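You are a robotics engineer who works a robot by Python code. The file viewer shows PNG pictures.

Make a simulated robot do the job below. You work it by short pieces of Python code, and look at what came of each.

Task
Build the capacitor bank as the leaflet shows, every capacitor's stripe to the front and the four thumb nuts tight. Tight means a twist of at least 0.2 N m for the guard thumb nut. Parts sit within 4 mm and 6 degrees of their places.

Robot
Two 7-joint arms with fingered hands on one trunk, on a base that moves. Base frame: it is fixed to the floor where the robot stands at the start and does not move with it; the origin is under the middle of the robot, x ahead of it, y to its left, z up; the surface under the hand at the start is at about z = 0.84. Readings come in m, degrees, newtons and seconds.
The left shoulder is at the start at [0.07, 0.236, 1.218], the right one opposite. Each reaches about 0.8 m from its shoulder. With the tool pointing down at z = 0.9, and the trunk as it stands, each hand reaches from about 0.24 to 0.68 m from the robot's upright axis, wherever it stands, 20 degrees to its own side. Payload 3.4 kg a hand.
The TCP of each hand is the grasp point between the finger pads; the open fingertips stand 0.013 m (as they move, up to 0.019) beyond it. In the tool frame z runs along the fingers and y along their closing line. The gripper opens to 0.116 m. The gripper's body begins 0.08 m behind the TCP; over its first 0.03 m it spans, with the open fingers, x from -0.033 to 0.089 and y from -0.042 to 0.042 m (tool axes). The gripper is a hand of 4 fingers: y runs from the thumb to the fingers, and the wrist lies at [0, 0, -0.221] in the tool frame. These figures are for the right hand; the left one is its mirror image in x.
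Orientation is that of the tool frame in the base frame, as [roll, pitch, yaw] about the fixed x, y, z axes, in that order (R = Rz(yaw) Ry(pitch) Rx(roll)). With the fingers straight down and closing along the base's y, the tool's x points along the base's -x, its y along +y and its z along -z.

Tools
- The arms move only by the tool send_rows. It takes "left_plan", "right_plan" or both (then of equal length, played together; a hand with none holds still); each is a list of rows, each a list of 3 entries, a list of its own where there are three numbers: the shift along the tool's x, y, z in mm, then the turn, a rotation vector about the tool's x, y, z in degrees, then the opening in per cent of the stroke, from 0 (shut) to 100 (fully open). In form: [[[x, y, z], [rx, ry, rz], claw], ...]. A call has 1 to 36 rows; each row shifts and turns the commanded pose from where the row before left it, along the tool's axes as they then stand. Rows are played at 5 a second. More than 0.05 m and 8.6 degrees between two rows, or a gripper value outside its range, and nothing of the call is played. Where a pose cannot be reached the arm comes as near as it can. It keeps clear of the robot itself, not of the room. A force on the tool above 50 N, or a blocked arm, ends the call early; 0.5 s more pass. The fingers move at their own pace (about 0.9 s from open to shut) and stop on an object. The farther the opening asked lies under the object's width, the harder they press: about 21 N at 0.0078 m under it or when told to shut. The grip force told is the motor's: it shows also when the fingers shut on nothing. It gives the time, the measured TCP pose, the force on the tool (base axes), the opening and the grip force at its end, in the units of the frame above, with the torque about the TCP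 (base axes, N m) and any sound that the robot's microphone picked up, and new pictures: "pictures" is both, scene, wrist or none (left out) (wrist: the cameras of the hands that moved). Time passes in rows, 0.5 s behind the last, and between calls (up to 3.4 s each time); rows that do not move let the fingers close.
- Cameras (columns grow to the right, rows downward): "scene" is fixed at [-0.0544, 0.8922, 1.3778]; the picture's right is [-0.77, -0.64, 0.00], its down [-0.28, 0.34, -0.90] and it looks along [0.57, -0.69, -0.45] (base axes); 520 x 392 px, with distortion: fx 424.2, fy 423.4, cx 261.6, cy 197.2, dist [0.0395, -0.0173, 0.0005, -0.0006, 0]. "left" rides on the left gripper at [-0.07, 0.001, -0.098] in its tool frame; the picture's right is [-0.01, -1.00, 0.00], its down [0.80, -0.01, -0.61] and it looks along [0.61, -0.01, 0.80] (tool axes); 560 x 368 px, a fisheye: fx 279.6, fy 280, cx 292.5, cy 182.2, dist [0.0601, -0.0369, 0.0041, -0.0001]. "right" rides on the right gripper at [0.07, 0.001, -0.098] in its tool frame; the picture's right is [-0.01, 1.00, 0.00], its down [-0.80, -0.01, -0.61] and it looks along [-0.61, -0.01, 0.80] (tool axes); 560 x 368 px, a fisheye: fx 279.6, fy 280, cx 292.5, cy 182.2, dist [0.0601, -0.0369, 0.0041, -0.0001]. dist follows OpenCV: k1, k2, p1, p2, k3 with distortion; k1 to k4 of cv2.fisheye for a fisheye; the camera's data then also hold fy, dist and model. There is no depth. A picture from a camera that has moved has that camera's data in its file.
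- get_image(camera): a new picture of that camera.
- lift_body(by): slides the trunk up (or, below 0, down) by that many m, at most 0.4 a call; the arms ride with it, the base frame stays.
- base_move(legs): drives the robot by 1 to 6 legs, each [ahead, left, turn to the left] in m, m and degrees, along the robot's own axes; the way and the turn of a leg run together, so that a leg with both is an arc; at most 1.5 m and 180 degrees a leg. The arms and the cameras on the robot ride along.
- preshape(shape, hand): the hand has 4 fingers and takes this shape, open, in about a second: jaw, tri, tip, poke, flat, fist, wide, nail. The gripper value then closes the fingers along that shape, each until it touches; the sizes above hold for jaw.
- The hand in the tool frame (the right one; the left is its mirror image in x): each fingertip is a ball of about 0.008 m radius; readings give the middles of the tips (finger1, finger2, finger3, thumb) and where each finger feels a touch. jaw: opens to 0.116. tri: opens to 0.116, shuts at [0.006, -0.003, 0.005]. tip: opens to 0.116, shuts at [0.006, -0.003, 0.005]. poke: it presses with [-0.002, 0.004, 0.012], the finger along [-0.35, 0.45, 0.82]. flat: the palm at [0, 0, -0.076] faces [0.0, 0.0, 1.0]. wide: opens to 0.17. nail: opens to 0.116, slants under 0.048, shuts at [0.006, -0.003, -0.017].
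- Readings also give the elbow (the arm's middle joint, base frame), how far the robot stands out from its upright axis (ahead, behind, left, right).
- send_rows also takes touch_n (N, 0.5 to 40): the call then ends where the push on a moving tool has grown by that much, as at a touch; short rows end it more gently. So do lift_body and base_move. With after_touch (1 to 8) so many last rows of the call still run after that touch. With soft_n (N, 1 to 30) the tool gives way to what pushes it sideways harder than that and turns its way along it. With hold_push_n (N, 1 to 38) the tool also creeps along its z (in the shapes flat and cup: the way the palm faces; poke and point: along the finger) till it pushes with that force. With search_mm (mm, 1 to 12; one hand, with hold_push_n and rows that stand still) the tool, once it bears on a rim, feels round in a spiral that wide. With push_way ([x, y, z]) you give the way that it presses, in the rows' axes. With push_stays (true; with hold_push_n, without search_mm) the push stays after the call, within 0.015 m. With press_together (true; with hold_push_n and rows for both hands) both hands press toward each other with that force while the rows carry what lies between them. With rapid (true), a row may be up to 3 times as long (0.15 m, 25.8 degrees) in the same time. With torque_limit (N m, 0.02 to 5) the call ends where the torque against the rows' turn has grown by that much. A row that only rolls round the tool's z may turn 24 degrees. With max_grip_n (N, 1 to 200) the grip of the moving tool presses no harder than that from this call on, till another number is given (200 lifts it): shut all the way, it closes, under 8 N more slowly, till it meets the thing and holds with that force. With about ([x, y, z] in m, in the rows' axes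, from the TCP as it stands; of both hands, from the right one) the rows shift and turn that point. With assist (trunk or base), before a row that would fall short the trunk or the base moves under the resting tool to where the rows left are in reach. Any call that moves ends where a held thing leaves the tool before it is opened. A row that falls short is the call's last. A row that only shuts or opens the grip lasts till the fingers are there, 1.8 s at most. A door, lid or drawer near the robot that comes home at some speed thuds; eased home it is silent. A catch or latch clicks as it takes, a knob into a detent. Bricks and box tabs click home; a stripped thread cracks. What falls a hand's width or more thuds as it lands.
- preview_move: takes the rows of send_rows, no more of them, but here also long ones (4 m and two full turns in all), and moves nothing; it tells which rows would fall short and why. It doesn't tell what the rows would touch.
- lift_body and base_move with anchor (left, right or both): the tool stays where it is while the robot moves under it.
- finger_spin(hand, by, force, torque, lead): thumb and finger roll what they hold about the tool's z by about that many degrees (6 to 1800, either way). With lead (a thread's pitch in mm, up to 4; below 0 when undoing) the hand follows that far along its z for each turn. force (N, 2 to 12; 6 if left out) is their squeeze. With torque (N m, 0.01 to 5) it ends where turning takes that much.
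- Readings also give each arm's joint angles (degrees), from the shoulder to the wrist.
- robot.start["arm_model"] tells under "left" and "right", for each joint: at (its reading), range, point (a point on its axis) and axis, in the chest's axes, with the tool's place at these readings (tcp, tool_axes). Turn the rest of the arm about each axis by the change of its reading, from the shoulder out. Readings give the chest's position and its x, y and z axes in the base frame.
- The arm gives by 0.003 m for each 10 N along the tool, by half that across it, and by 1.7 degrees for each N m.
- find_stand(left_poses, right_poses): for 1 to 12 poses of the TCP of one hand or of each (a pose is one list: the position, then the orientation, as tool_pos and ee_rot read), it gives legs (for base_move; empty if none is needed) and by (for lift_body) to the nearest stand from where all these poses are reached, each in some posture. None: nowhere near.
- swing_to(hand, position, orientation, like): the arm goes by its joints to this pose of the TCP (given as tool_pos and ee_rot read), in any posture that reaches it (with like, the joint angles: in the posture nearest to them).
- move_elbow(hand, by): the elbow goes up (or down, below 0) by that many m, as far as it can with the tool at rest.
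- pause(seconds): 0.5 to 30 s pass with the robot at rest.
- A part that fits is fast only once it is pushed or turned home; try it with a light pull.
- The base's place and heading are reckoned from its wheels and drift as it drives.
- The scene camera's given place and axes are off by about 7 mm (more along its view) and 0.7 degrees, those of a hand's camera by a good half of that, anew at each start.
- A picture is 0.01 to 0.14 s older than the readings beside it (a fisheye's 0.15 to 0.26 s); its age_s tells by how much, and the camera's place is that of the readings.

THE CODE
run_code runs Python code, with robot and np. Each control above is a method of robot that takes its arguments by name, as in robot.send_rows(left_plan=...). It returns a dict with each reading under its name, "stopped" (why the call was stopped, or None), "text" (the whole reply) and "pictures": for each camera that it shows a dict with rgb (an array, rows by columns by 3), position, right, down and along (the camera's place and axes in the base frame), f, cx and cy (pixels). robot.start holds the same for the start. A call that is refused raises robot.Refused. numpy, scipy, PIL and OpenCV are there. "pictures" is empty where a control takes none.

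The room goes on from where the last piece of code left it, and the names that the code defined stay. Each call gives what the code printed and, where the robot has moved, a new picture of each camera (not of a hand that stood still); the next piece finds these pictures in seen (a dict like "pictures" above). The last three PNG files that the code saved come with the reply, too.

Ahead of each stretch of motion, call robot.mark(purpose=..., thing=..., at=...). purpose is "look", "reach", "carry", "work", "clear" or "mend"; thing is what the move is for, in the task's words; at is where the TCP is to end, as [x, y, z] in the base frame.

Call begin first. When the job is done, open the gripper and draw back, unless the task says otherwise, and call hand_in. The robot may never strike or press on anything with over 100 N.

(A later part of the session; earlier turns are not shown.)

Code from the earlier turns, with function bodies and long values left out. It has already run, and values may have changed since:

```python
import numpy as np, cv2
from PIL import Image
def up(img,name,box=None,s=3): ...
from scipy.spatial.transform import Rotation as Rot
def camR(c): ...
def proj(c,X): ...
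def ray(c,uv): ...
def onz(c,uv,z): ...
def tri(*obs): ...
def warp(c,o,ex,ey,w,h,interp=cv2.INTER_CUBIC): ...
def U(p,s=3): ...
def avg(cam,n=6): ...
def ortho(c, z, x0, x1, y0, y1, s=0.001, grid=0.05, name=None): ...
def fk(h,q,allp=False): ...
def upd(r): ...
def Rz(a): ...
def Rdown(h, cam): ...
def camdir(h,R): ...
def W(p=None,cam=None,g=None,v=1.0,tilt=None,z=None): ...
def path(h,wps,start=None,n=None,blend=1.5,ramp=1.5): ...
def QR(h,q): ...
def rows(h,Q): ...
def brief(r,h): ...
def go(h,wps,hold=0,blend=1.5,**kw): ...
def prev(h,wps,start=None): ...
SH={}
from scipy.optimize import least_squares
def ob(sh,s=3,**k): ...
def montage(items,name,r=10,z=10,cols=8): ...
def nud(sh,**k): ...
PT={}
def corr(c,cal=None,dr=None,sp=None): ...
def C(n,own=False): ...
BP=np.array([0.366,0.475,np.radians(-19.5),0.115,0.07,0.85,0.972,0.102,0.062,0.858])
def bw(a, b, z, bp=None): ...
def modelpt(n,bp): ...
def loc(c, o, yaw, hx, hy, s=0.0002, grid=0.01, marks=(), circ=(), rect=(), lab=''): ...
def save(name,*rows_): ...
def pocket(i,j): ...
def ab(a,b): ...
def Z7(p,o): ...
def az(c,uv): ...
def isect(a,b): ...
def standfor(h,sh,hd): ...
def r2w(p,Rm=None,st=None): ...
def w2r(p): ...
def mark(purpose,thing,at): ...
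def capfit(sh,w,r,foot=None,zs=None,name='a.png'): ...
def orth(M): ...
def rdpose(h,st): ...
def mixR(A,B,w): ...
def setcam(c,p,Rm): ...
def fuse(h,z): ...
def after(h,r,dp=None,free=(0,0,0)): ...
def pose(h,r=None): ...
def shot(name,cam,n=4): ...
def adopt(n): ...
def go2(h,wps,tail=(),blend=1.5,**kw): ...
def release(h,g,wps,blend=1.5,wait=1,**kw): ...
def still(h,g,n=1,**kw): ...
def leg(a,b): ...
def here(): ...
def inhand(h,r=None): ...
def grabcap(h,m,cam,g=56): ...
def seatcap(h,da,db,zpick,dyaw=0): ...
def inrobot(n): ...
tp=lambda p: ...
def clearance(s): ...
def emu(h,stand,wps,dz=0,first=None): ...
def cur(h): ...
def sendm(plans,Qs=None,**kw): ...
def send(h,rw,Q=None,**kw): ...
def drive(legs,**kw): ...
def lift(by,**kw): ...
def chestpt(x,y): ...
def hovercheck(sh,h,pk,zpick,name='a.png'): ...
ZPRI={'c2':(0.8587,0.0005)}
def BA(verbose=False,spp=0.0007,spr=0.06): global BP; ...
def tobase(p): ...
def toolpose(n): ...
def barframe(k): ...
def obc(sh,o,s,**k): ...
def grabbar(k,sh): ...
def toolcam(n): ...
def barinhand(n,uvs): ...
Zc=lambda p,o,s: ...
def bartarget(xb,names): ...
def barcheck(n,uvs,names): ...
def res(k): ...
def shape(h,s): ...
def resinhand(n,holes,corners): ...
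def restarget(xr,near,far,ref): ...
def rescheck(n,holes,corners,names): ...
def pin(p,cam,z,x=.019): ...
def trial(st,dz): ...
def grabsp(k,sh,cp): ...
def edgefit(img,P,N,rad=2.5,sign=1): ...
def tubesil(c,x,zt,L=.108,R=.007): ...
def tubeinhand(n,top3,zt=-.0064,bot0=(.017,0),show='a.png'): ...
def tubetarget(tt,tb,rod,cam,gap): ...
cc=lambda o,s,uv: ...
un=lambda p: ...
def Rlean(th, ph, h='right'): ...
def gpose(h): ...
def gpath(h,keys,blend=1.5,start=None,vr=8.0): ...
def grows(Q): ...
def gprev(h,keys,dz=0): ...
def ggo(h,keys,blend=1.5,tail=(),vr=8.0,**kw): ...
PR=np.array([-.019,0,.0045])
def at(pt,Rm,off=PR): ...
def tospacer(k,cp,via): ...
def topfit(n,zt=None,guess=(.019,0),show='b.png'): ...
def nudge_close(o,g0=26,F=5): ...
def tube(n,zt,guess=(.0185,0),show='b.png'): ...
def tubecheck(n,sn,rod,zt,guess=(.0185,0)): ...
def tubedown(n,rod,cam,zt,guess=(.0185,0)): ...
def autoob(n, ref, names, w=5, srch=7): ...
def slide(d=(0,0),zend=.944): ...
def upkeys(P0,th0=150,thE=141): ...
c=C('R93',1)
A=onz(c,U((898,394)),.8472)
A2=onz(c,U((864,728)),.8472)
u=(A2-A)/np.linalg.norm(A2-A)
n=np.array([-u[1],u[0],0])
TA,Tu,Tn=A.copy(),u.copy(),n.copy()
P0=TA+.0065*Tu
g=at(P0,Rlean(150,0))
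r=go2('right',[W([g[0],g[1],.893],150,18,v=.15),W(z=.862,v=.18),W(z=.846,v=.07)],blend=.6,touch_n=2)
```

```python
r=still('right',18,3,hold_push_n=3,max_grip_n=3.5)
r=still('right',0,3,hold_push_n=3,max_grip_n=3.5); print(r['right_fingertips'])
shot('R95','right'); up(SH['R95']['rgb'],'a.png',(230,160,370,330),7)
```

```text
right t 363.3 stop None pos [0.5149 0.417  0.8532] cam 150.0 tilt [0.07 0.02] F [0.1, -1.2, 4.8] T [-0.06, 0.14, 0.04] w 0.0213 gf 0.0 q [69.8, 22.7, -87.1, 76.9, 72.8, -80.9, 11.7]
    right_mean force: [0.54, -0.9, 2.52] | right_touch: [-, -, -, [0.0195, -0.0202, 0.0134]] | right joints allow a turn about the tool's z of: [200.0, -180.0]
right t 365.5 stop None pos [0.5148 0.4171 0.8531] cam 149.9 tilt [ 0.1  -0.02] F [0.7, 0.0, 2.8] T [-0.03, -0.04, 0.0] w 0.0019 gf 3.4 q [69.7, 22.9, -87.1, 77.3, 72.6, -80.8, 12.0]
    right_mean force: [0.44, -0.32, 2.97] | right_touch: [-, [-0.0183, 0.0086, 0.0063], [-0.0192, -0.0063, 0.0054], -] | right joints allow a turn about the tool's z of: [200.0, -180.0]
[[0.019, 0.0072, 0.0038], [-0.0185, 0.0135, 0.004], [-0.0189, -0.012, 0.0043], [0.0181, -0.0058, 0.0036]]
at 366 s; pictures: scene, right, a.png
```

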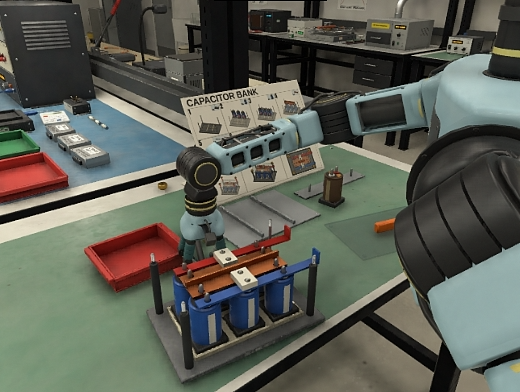

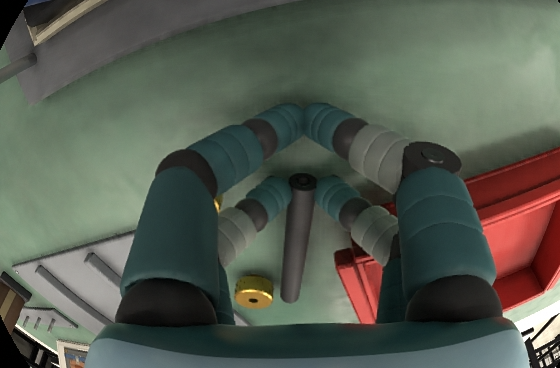

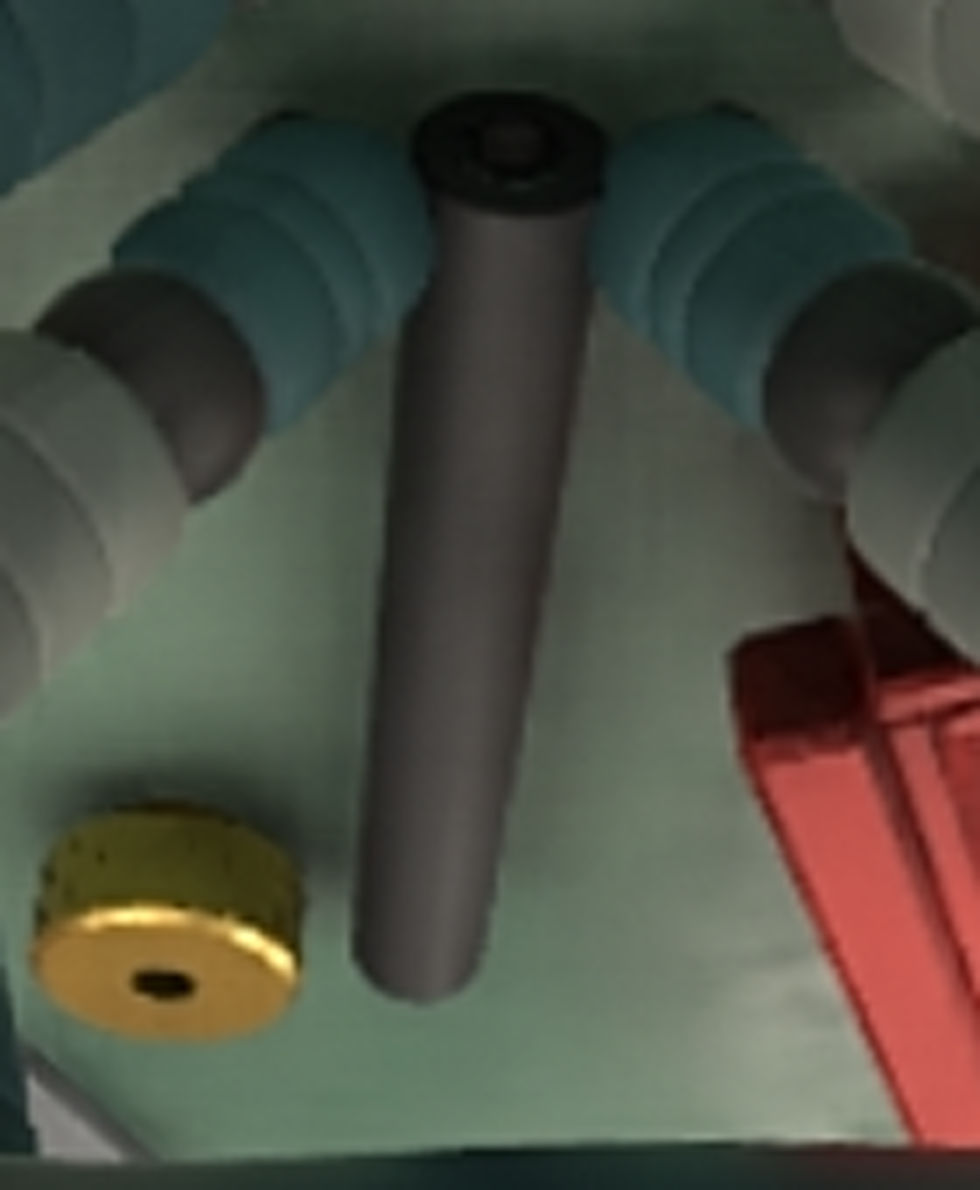

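```python
p,Rm=gpose('right'); P0=p+Rm@PR; print(P0)
ks=upkeys(P0)
r=ggo('right',ks[:4],blend=1.5,vr=5); print(r['right_fingertips'],r['right_elbow'])
shot('R96','right'); shot('S96','scene'); up(SH['R96']['rgb'],'a.png',(230,160,370,330),7); up(SH['S96']['rgb'],'b.png',(150,150,270,270),8)
```

```text
[0.53138787 0.4075309  0.84867082]
right t 368.3 stop None pos [0.5086 0.4236 0.9441] cam 143.0 tilt [27.08 35.9 ] F [-1.0, 0.0, 0.7] T [0.0, -0.01, -0.01] w 0.0014 gf 3.1 q [66.4, 21.9, -65.8, 52.2, 108.0, -95.6, -9.2]
    right_touch: [-, [-0.0181, 0.0074, 0.0056], [-0.0191, -0.0053, 0.0063], -] | right joints allow a turn about the tool's z of: [180.0, -160.0]
[[0.019, 0.0072, 0.0038], [-0.0187, 0.0134, 0.0054], [-0.0189, -0.012, 0.0043], [0.0181, -0.0058, 0.0036]] [0.3917, 0.1404, 1.126]
at 368 s; pictures: scene, right, a.png, b.png
```

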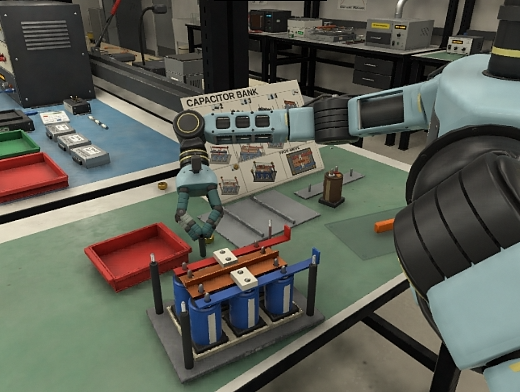

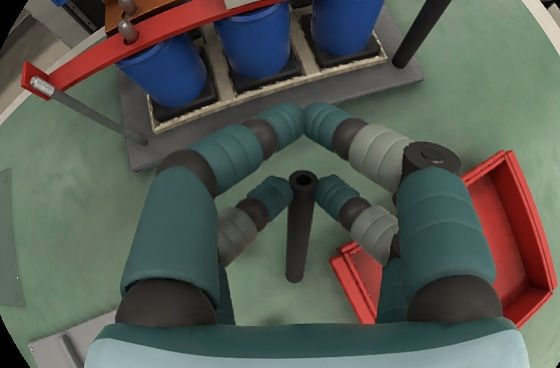

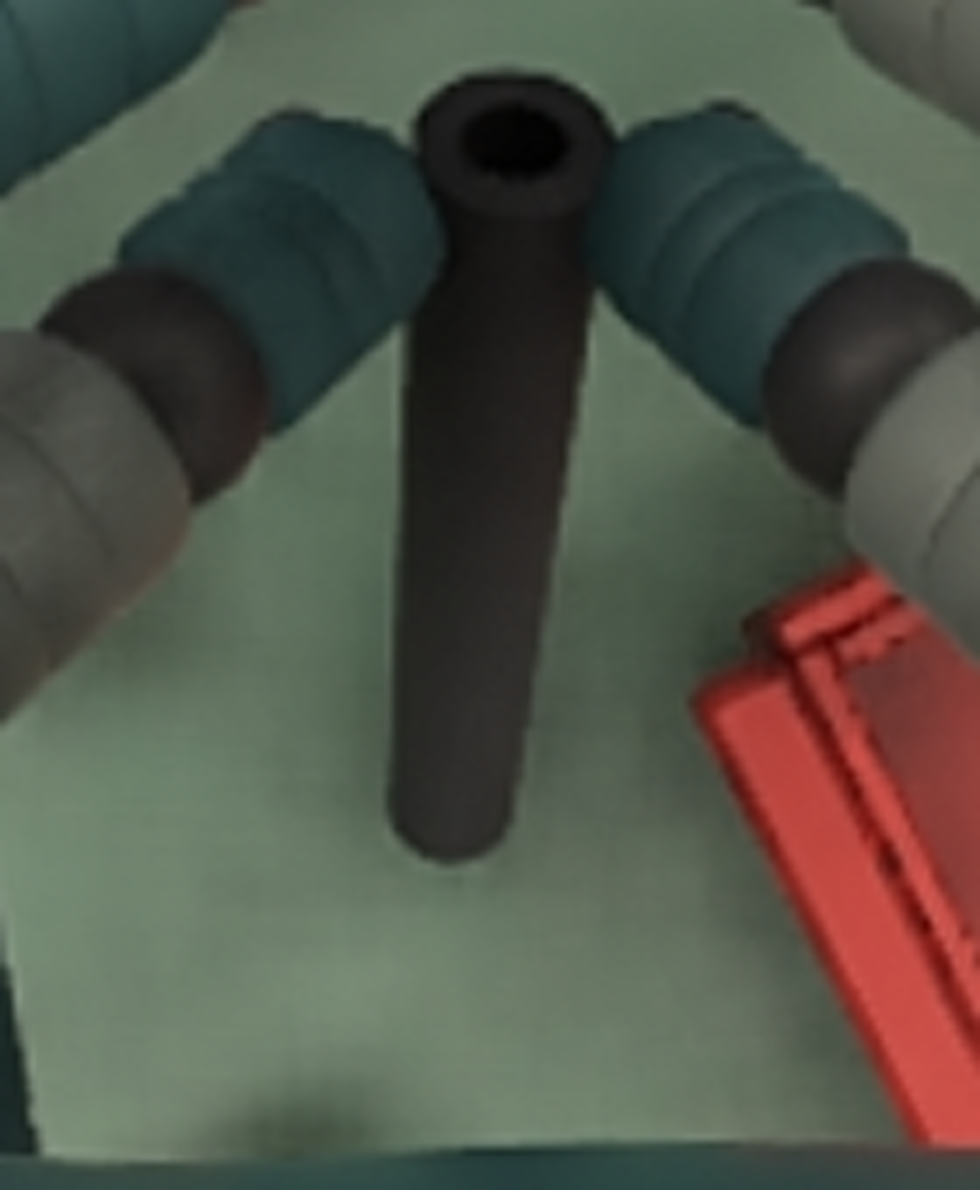

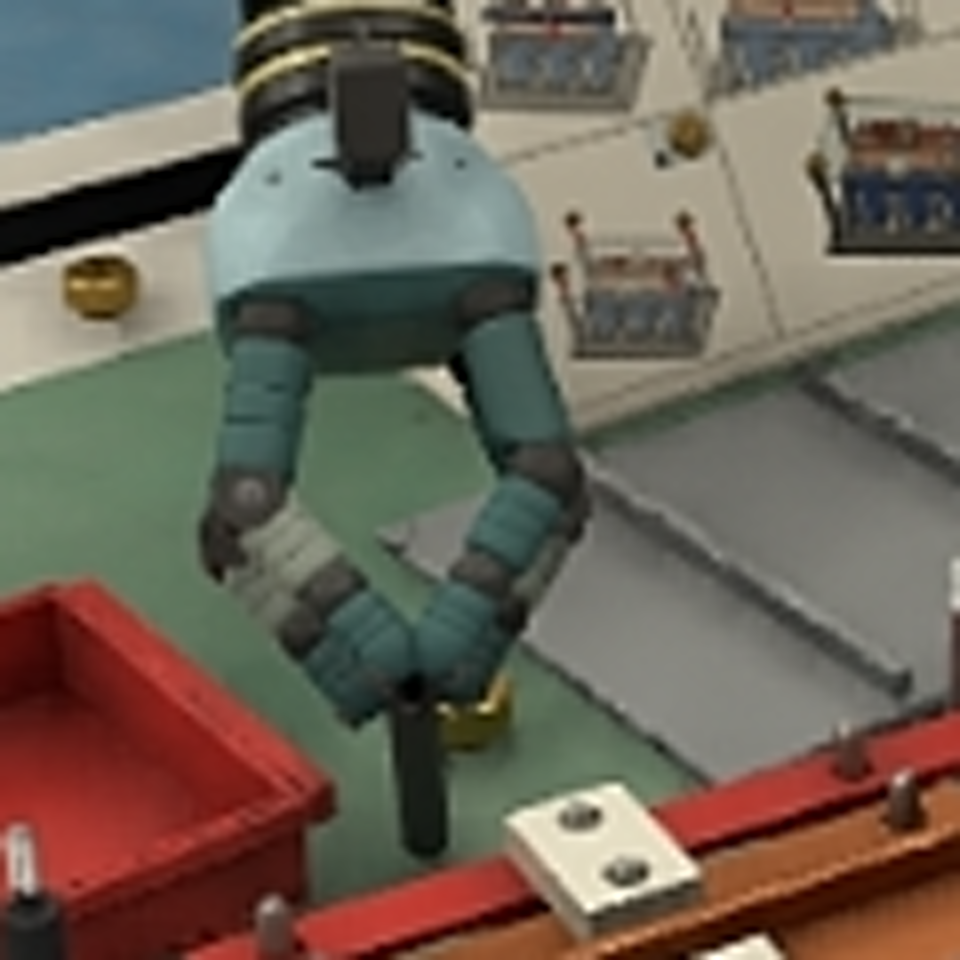

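```python
LT=.105
def gsil(c,top,bot,R=.007,s0=.02,s1=.72):
    d=(bot-top)/np.linalg.norm(bot-top); P=[];Cn=[]
    def frame(m):
        v=c['position']-m; v=v-(v@d)*d; D=np.linalg.norm(v); e1=v/D; return e1,np.cross(d,e1),np.arccos(R/D)
    e1,e2,at_=frame(bot)
    for a in np.linspace(-at_,at_,13): P.append(bot-.0005*d+(R-.0003)*(np.cos(a)*e1+np.sin(a)*e2)); Cn.append(bot-.0005*d)
    for s in np.linspace(s0+.03,s1,12):
        m=bot+(top-bot)*s
        for a in(-at_,at_): P.append(m+R*(np.cos(a)*e1+np.sin(a)*e2)); Cn.append(m)
    P=np.array(P);Cn=np.array(Cn); uv=proj(c,P); N=proj(c,Cn+(P-Cn)*1.05)-uv; return uv,N/np.linalg.norm(N,axis=1)[:,None]
def sidetube(n,top7,bot7,show='a.png',sp=.0065):
    # top7, bot7: picks in the 7x crop (top face centre, lowest point of the outline); sp: pinch to top
    c=toolcam(n); img=SH[n]['rgb'].astype(float).mean(2)/255; tuv=cc((230,160),7,top7); buv=cc((230,160),7,bot7)
    def geo(x):
        d=np.array([-np.cos(x[0])*np.cos(x[1]),np.sin(x[1]),np.sin(x[0])*np.cos(x[1])]); nrm=np.array([np.sin(x[0]),0,np.cos(x[0])])
        top=np.array([-.019,x[3],.0043])+x[2]*nrm-sp*d; return top,top+LT*d
    x=least_squares(lambda x:np.r_[proj(c,geo(x)[0])-tuv,gsil(c,*geo(x))[0][6]-buv],[0.1,0,.002,0],x_scale=[.01,.01,.001,.001]).x
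    for it in range(3):
        uv,N=gsil(c,*geo(x)); o,g=edgefit(img,uv,N,1.5); tgt=uv+o[:,None]*N; w=np.minimum(g/np.median(g),1)
        s=least_squares(lambda y:np.r_[w*((gsil(c,*geo(y))[0]-tgt)*N).sum(1),3*(proj(c,geo(y)[0])-tuv)],x,x_scale=[.01,.01,.001,.001],loss='soft_l1',f_scale=.25); x=s.x
    top,bot=geo(x); print(n,'swing,skew deg',np.degrees(x[:2]).round(2),'offset e, y mm',(x[2:]*1000).round(2),'top',(top*1000).round(1),'bot',(bot*1000).round(1),'rms',s.fun.std().round(2))
    if show:
        im=cv2.resize(np.clip(SH[n]['rgb'][160:330,230:370]*1.4,0,255).astype(np.uint8),None,fx=7,fy=7,interpolation=cv2.INTER_CUBIC)
        d=(bot-top)/LT; e1=np.cross(d,[0,1,0]); e1/=np.linalg.norm(e1); e2=np.cross(d,e1); a=np.linspace(0,2*np.pi,25)[:,None]
        for q in np.vstack([gsil(c,top,bot)[0],proj(c,top+.0067*(np.cos(a)*e1+np.sin(a)*e2))]): cv2.circle(im,tuple(int(round(v)) for v in (q-[230,160]+.5)*7-.5),1,(255,0,255),-1)
        Image.fromarray(im).save(show)
    return top,bot
p,Rm=toolpose('R95'); print('A in tool',(Rm.T@(TA-p)*1000).round(1))
t0,b0=sidetube('R95',(511,150),(420,1002),'b.png')
t1,b1=sidetube('R96',(515,142),(450,862)); p,Rm=toolpose('R96'); print('world top,bot',(p+Rm@t1).round(4),(p+Rm@b1).round(4))
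```

```text
A in tool [-12.9   0.3   6. ]
R95 swing,skew deg [-0.03 -4.53] offset e, y mm [1.96 0.43] top [-12.5   0.9   6.3] bot [-117.2   -7.3    6.2] rms 0.26
R96 swing,skew deg [ 9.03 -2.79] offset e, y mm [3.31 0.86] top [-12.1   1.2   6.6] bot [-115.6   -3.9   23. ] rms 0.24
world top,bot [0.5123 0.4219 0.9305] [0.5587 0.3808 0.8457]
at 368 s; pictures: b.png, a.png
```

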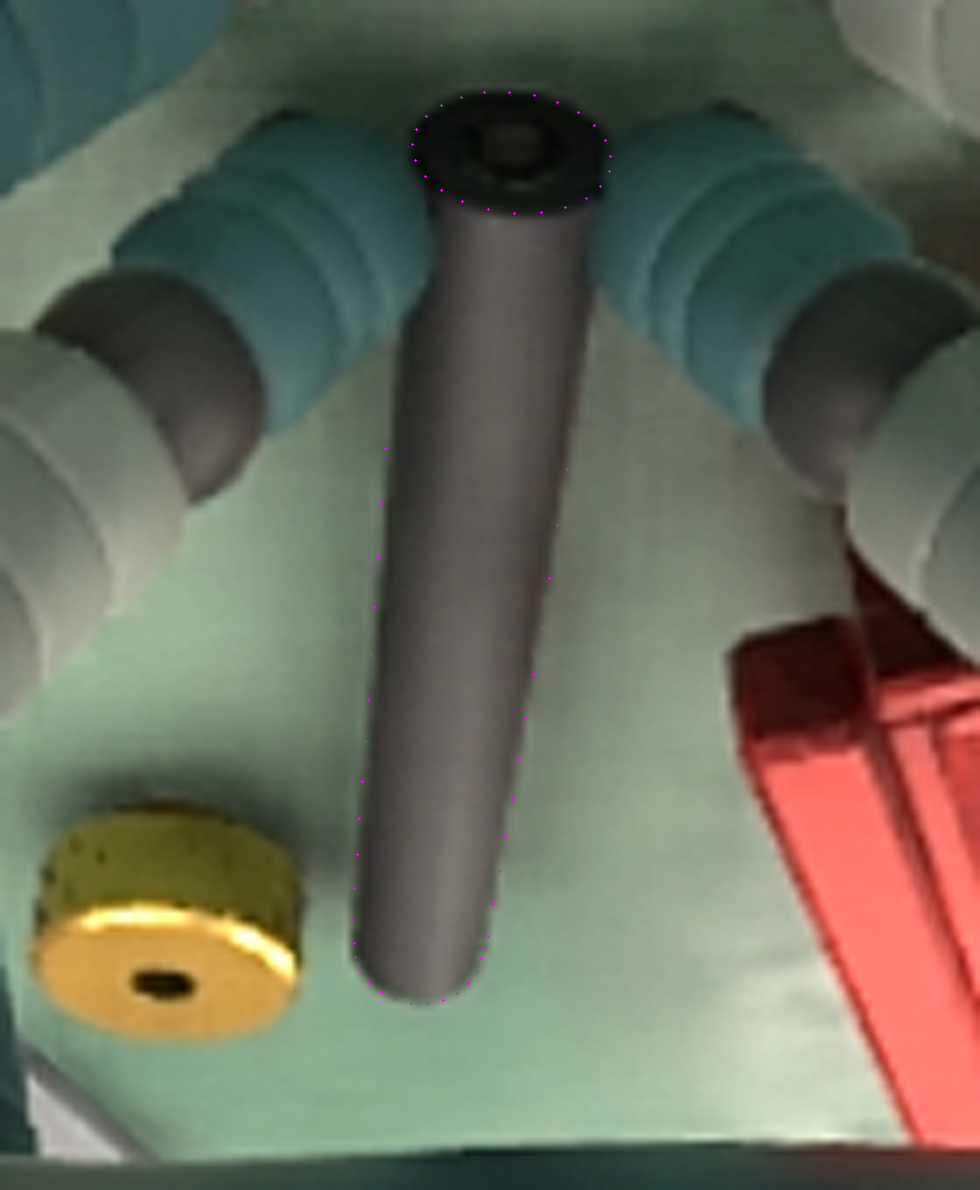

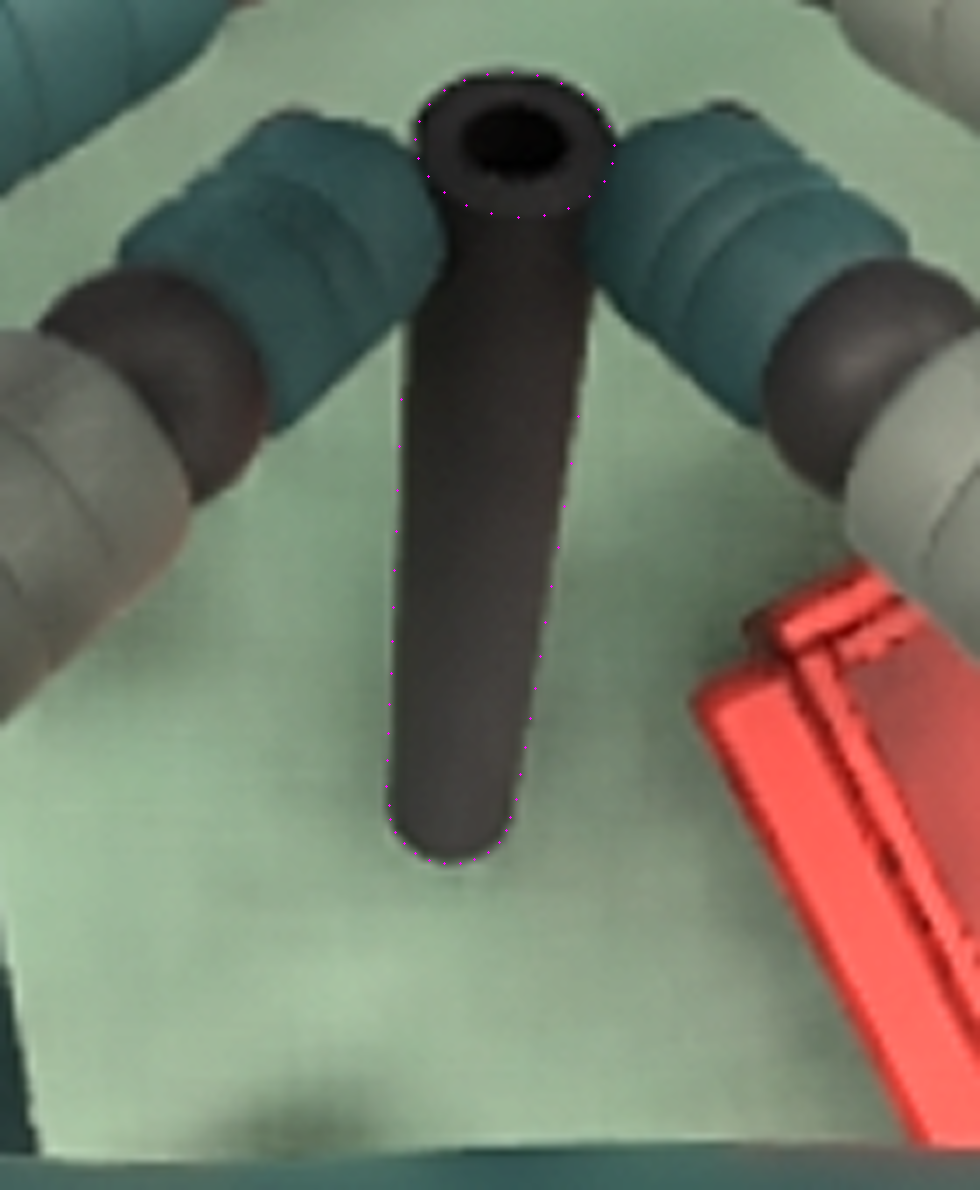

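```python
def Rtube(top,bot,th,inc=90):
    d=(bot-top)/np.linalg.norm(bot-top); sw=np.degrees(np.arctan2(d[2],-d[0])); R0=Rlean(th,inc-sw); dw=R0@d
    want=np.array([-np.cos(np.radians(th))*np.cos(np.radians(inc)),-np.sin(np.radians(th))*np.cos(np.radians(inc)),-np.sin(np.radians(inc))])
    ax=np.cross(dw,want); return Rot.from_rotvec(ax/np.linalg.norm(ax)*np.arcsin(np.linalg.norm(ax))).as_matrix()@R0
B0=np.array([.5587,.3808]); B1=np.array([.502,.425]); ks=[]
for f,inc,th,dz in[(.25,63,137,0),(.5,72,134,0),(.75,81,131,.001),(1,90,130,.004)]:
    Rm=Rtube(t1,b1,th,inc); ks.append((at([*(B0+(B1-B0)*f),.8418+.0066*np.cos(np.radians(inc))+dz],Rm,b1),Rm,None,.5))
r=gprev('right',ks)
assert 'every row' in r['text']
r=ggo('right',ks,blend=1.2,vr=5,tail=[0],max_grip_n=3); print(r['right_fingertips'],r['right_elbow'])
shot('R97','right'); shot('S97','scene'); up(SH['R97']['rgb'],'a.png',(230,160,370,330),7); up(SH['S97']['rgb'],'b.png',(150,150,270,270),8)
```

```text
7 rows: every row is in reach
right t 371.5 stop None pos [0.5035 0.4206 0.9639] cam 147.1 tilt [55.44 59.38] F [0.3, -0.1, 0.6] T [0.0, 0.04, 0.0] w 0.0014 gf 3.2 q [54.3, 19.7, -50.1, 37.3, 128.4, -101.1, -17.3]
    right_touch: [-, [-0.0171, 0.0081, 0.0063], [-0.0193, -0.005, 0.0062], -] | right joints allow a turn about the tool's z of: [190.0, -150.0]
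[[0.019, 0.0072, 0.0038], [-0.0188, 0.0139, 0.0045], [-0.0189, -0.0117, 0.0051], [0.0181, -0.0058, 0.0036]] [0.3711, 0.1386, 1.0828]
at 371 s; pictures: scene, right, a.png, b.png
```

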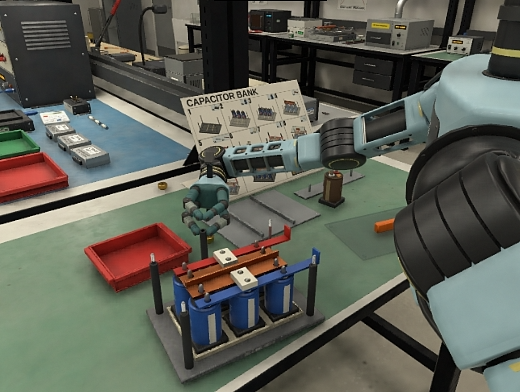

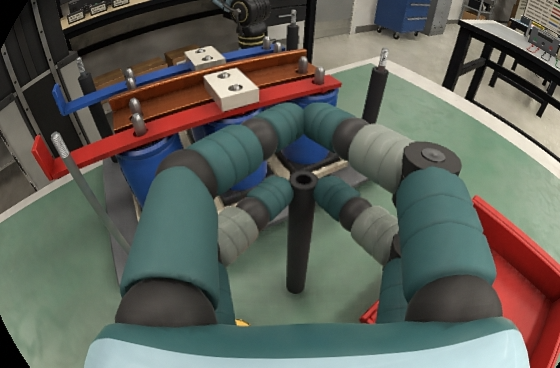

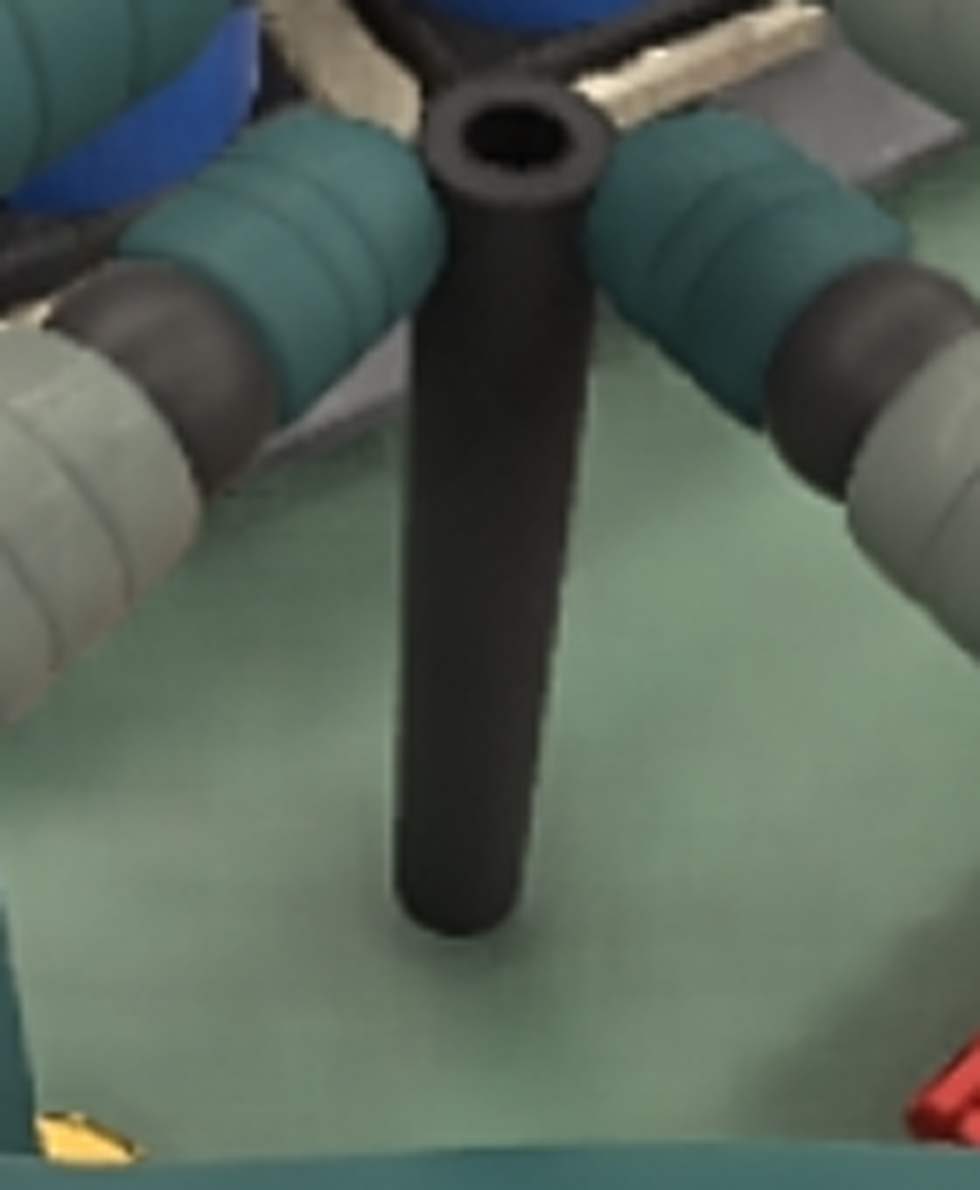

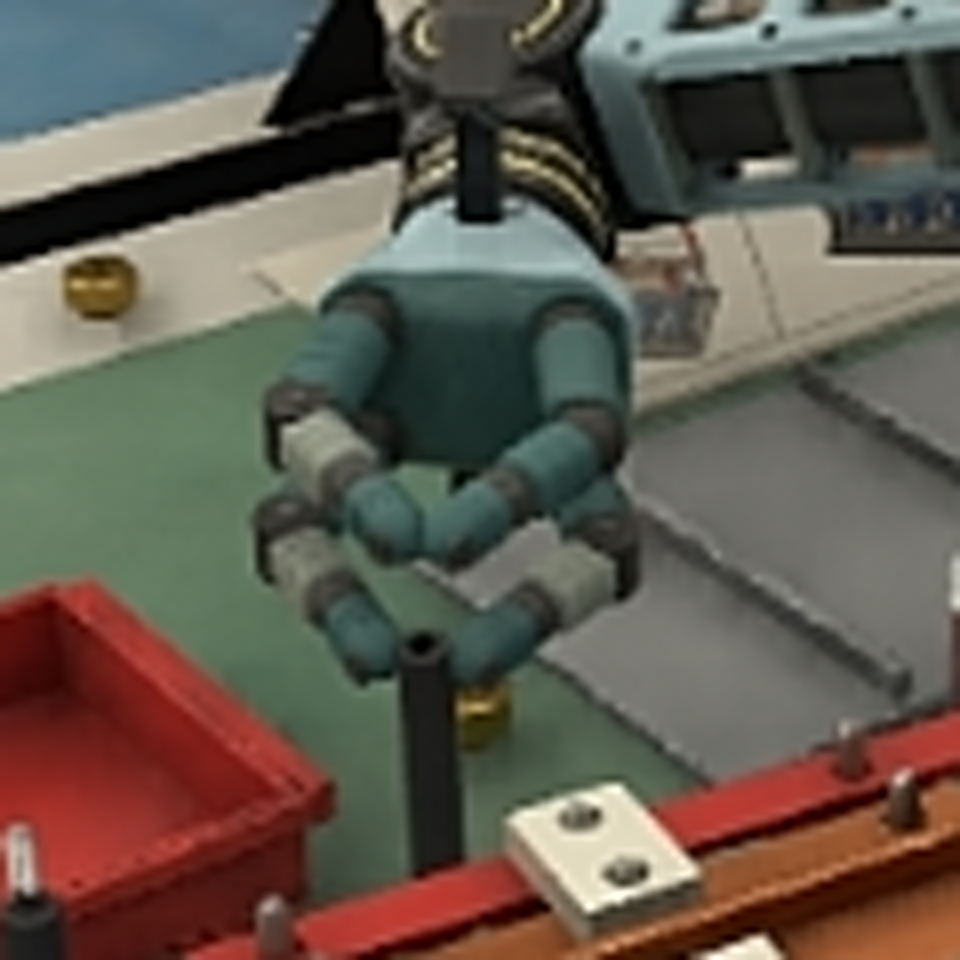

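```python
up(SH['R97']['rgb'],'c.png')
t2,b2=sidetube('R97',(518,138),(458,938)); p,Rm=toolpose('R97'); T_,B_=p+Rm@t2,p+Rm@b2; print('world top,bot',T_.round(4),B_.round(4),'lean',np.degrees((T_-B_)[:2]/LT).round(1))
for k in['rtBR','rtBL','rtFR','rtFL','P1r','P3r','P1w','P3w']:
    print(k,(proj(C('R97'),PT[k] if k in PT and k[0]=='P' else modelpt(k,BP))*3+1).round())
```

```text
R97 swing,skew deg [ 3.81 -2.53] offset e, y mm [3.44 1.1 ] top [-12.3   1.4   7.3] bot [-117.    -3.2   14.3] rms 0.22
world top,bot [0.5015 0.426  0.9506] [0.5076 0.4194 0.846 ] lean [-3.3  3.6]
rtBR [166. 410.]
rtBL [1159.  151.]
rtFR [235. 177.]
rtFL [884.  33.]
P1r [963. 206.]
P3r [410. 351.]
P1w [913. 177.]
P3w [401. 304.]
at 371 s; pictures: c.png, a.png
```

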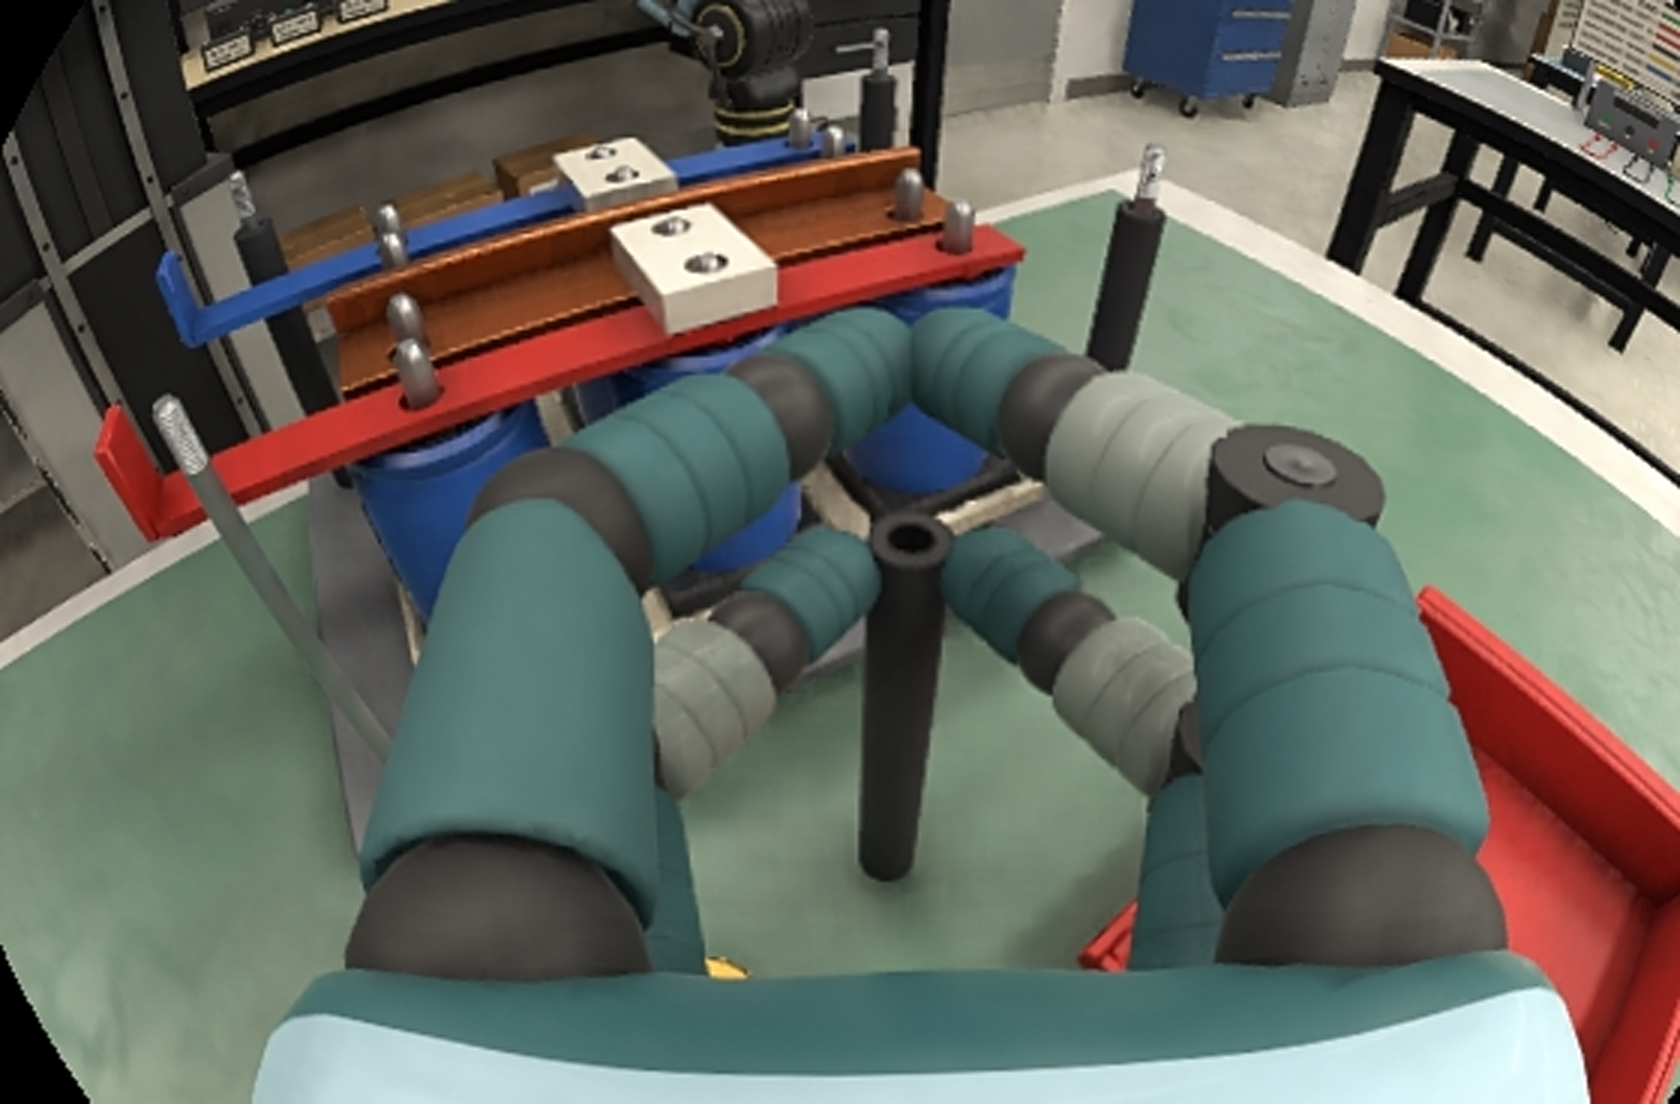

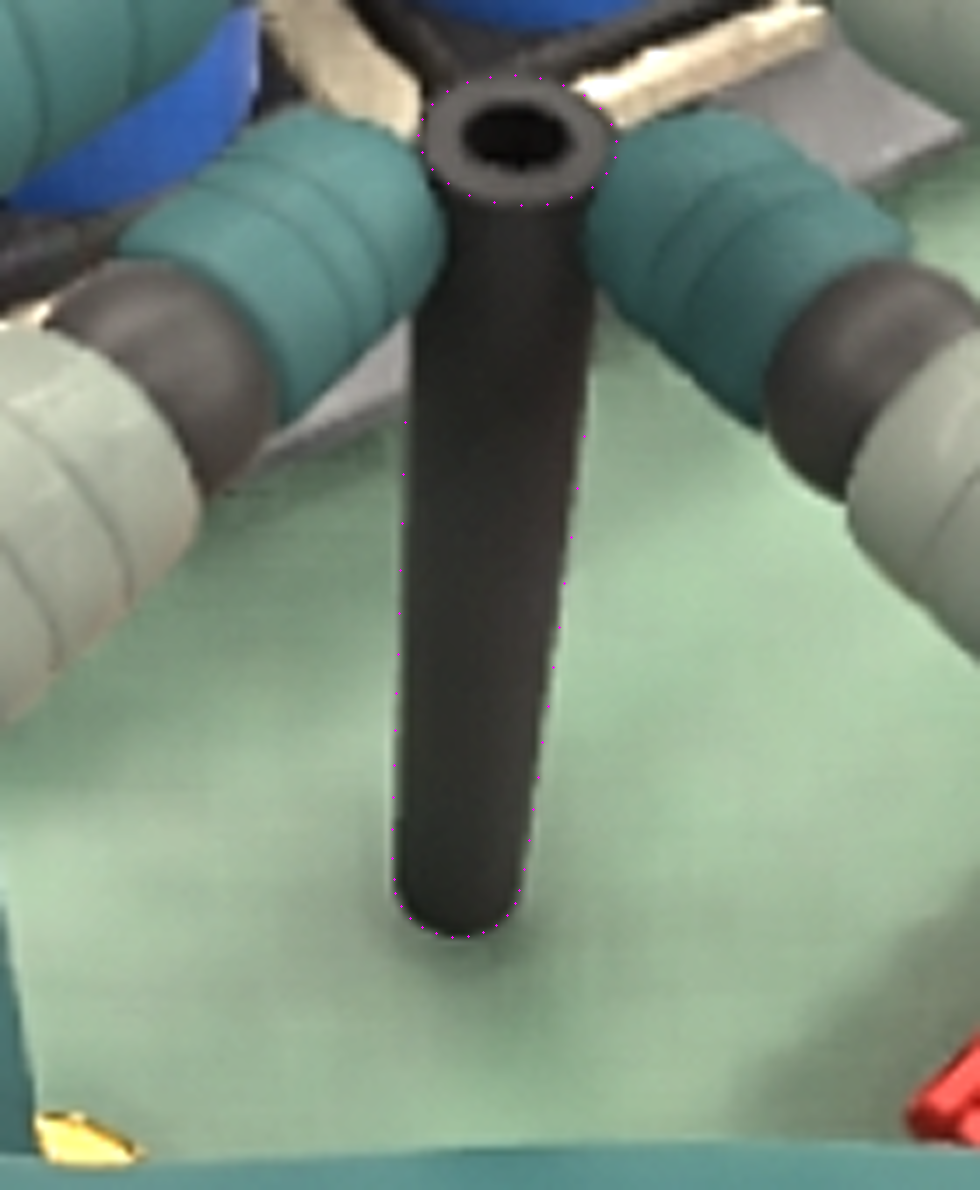

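```python
ob('R97',s=3,rtBR=(165,404),P3r=(407,345),P1r=(960,205),P1w=(909,174),P3w=(399,299),rtBL=(1155,149),rtFR=(237,175),rtFL=(881,32))
BA(); adopt('R97'); p,Rm=toolpose('R97'); T_,B_=p+Rm@t2,p+Rm@b2; print('world top,bot',T_.round(4),B_.round(4),'lean',np.degrees((T_-B_)[:2]/LT).round(1))
Rm=Rtube(t2,b2,122,90); ks=[(at([.502,.425,.8425],Rm,b2),Rm,None,.3)]
r=gprev('right',ks); assert 'every row' in r['text']
r=ggo('right',ks,blend=1,vr=4,tail=[0,0]); print(r['right_fingertips'],r['right_elbow'])
shot('R98','right'); up(SH['R98']['rgb'],'b.png',(230,160,370,330),7); up(SH['R98']['rgb'],'c.png')
```

```text
rms px 0.33 big []
right [-3.4  2.9  1.4] [-0.15 -0.11 -0.  ] BP [0.3719 0.4754] -18.96 [0.115  0.0699 0.8517 0.9762 0.103  0.0668 0.8586] stand [-0.74  1.01  0.13]
{'R90': [-0.14, -0.22, -0.05, -0.01, 0.0, 0.0], 'R93': [-0.38, 0.26, -0.25, 0.02, 0.02, 0.04], 'R97': [0.95, -0.03, -0.01, 0.03, -0.01, 0.0]}
world top,bot [0.5026 0.426  0.9506] [0.5087 0.4195 0.846 ] lean [-3.3  3.6]
3 rows: every row is in reach
right t 372.7 stop None pos [0.5036 0.4186 0.9603] cam 155.4 tilt [58.97 64.09] F [-0.4, 0.4, -0.4] T [0.01, 0.0, 0.01] w 0.0014 gf 2.4 q [46.8, 26.1, -49.1, 48.6, 135.8, -91.7, -15.3]
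    right_mean force: [-0.17, -0.28, -0.03] | right_touch: [-, [-0.018, 0.0086, 0.0059], [-0.0186, -0.0055, 0.0065], -] | right joints allow a turn about the tool's z of: [190.0, -160.0]
[[0.019, 0.0072, 0.0038], [-0.0188, 0.0139, 0.0045], [-0.0184, -0.0112, 0.0054], [0.0181, -0.0058, 0.0036]] [0.3537, 0.1024, 1.0608]
at 373 s; pictures: scene, right, b.png, c.png
```

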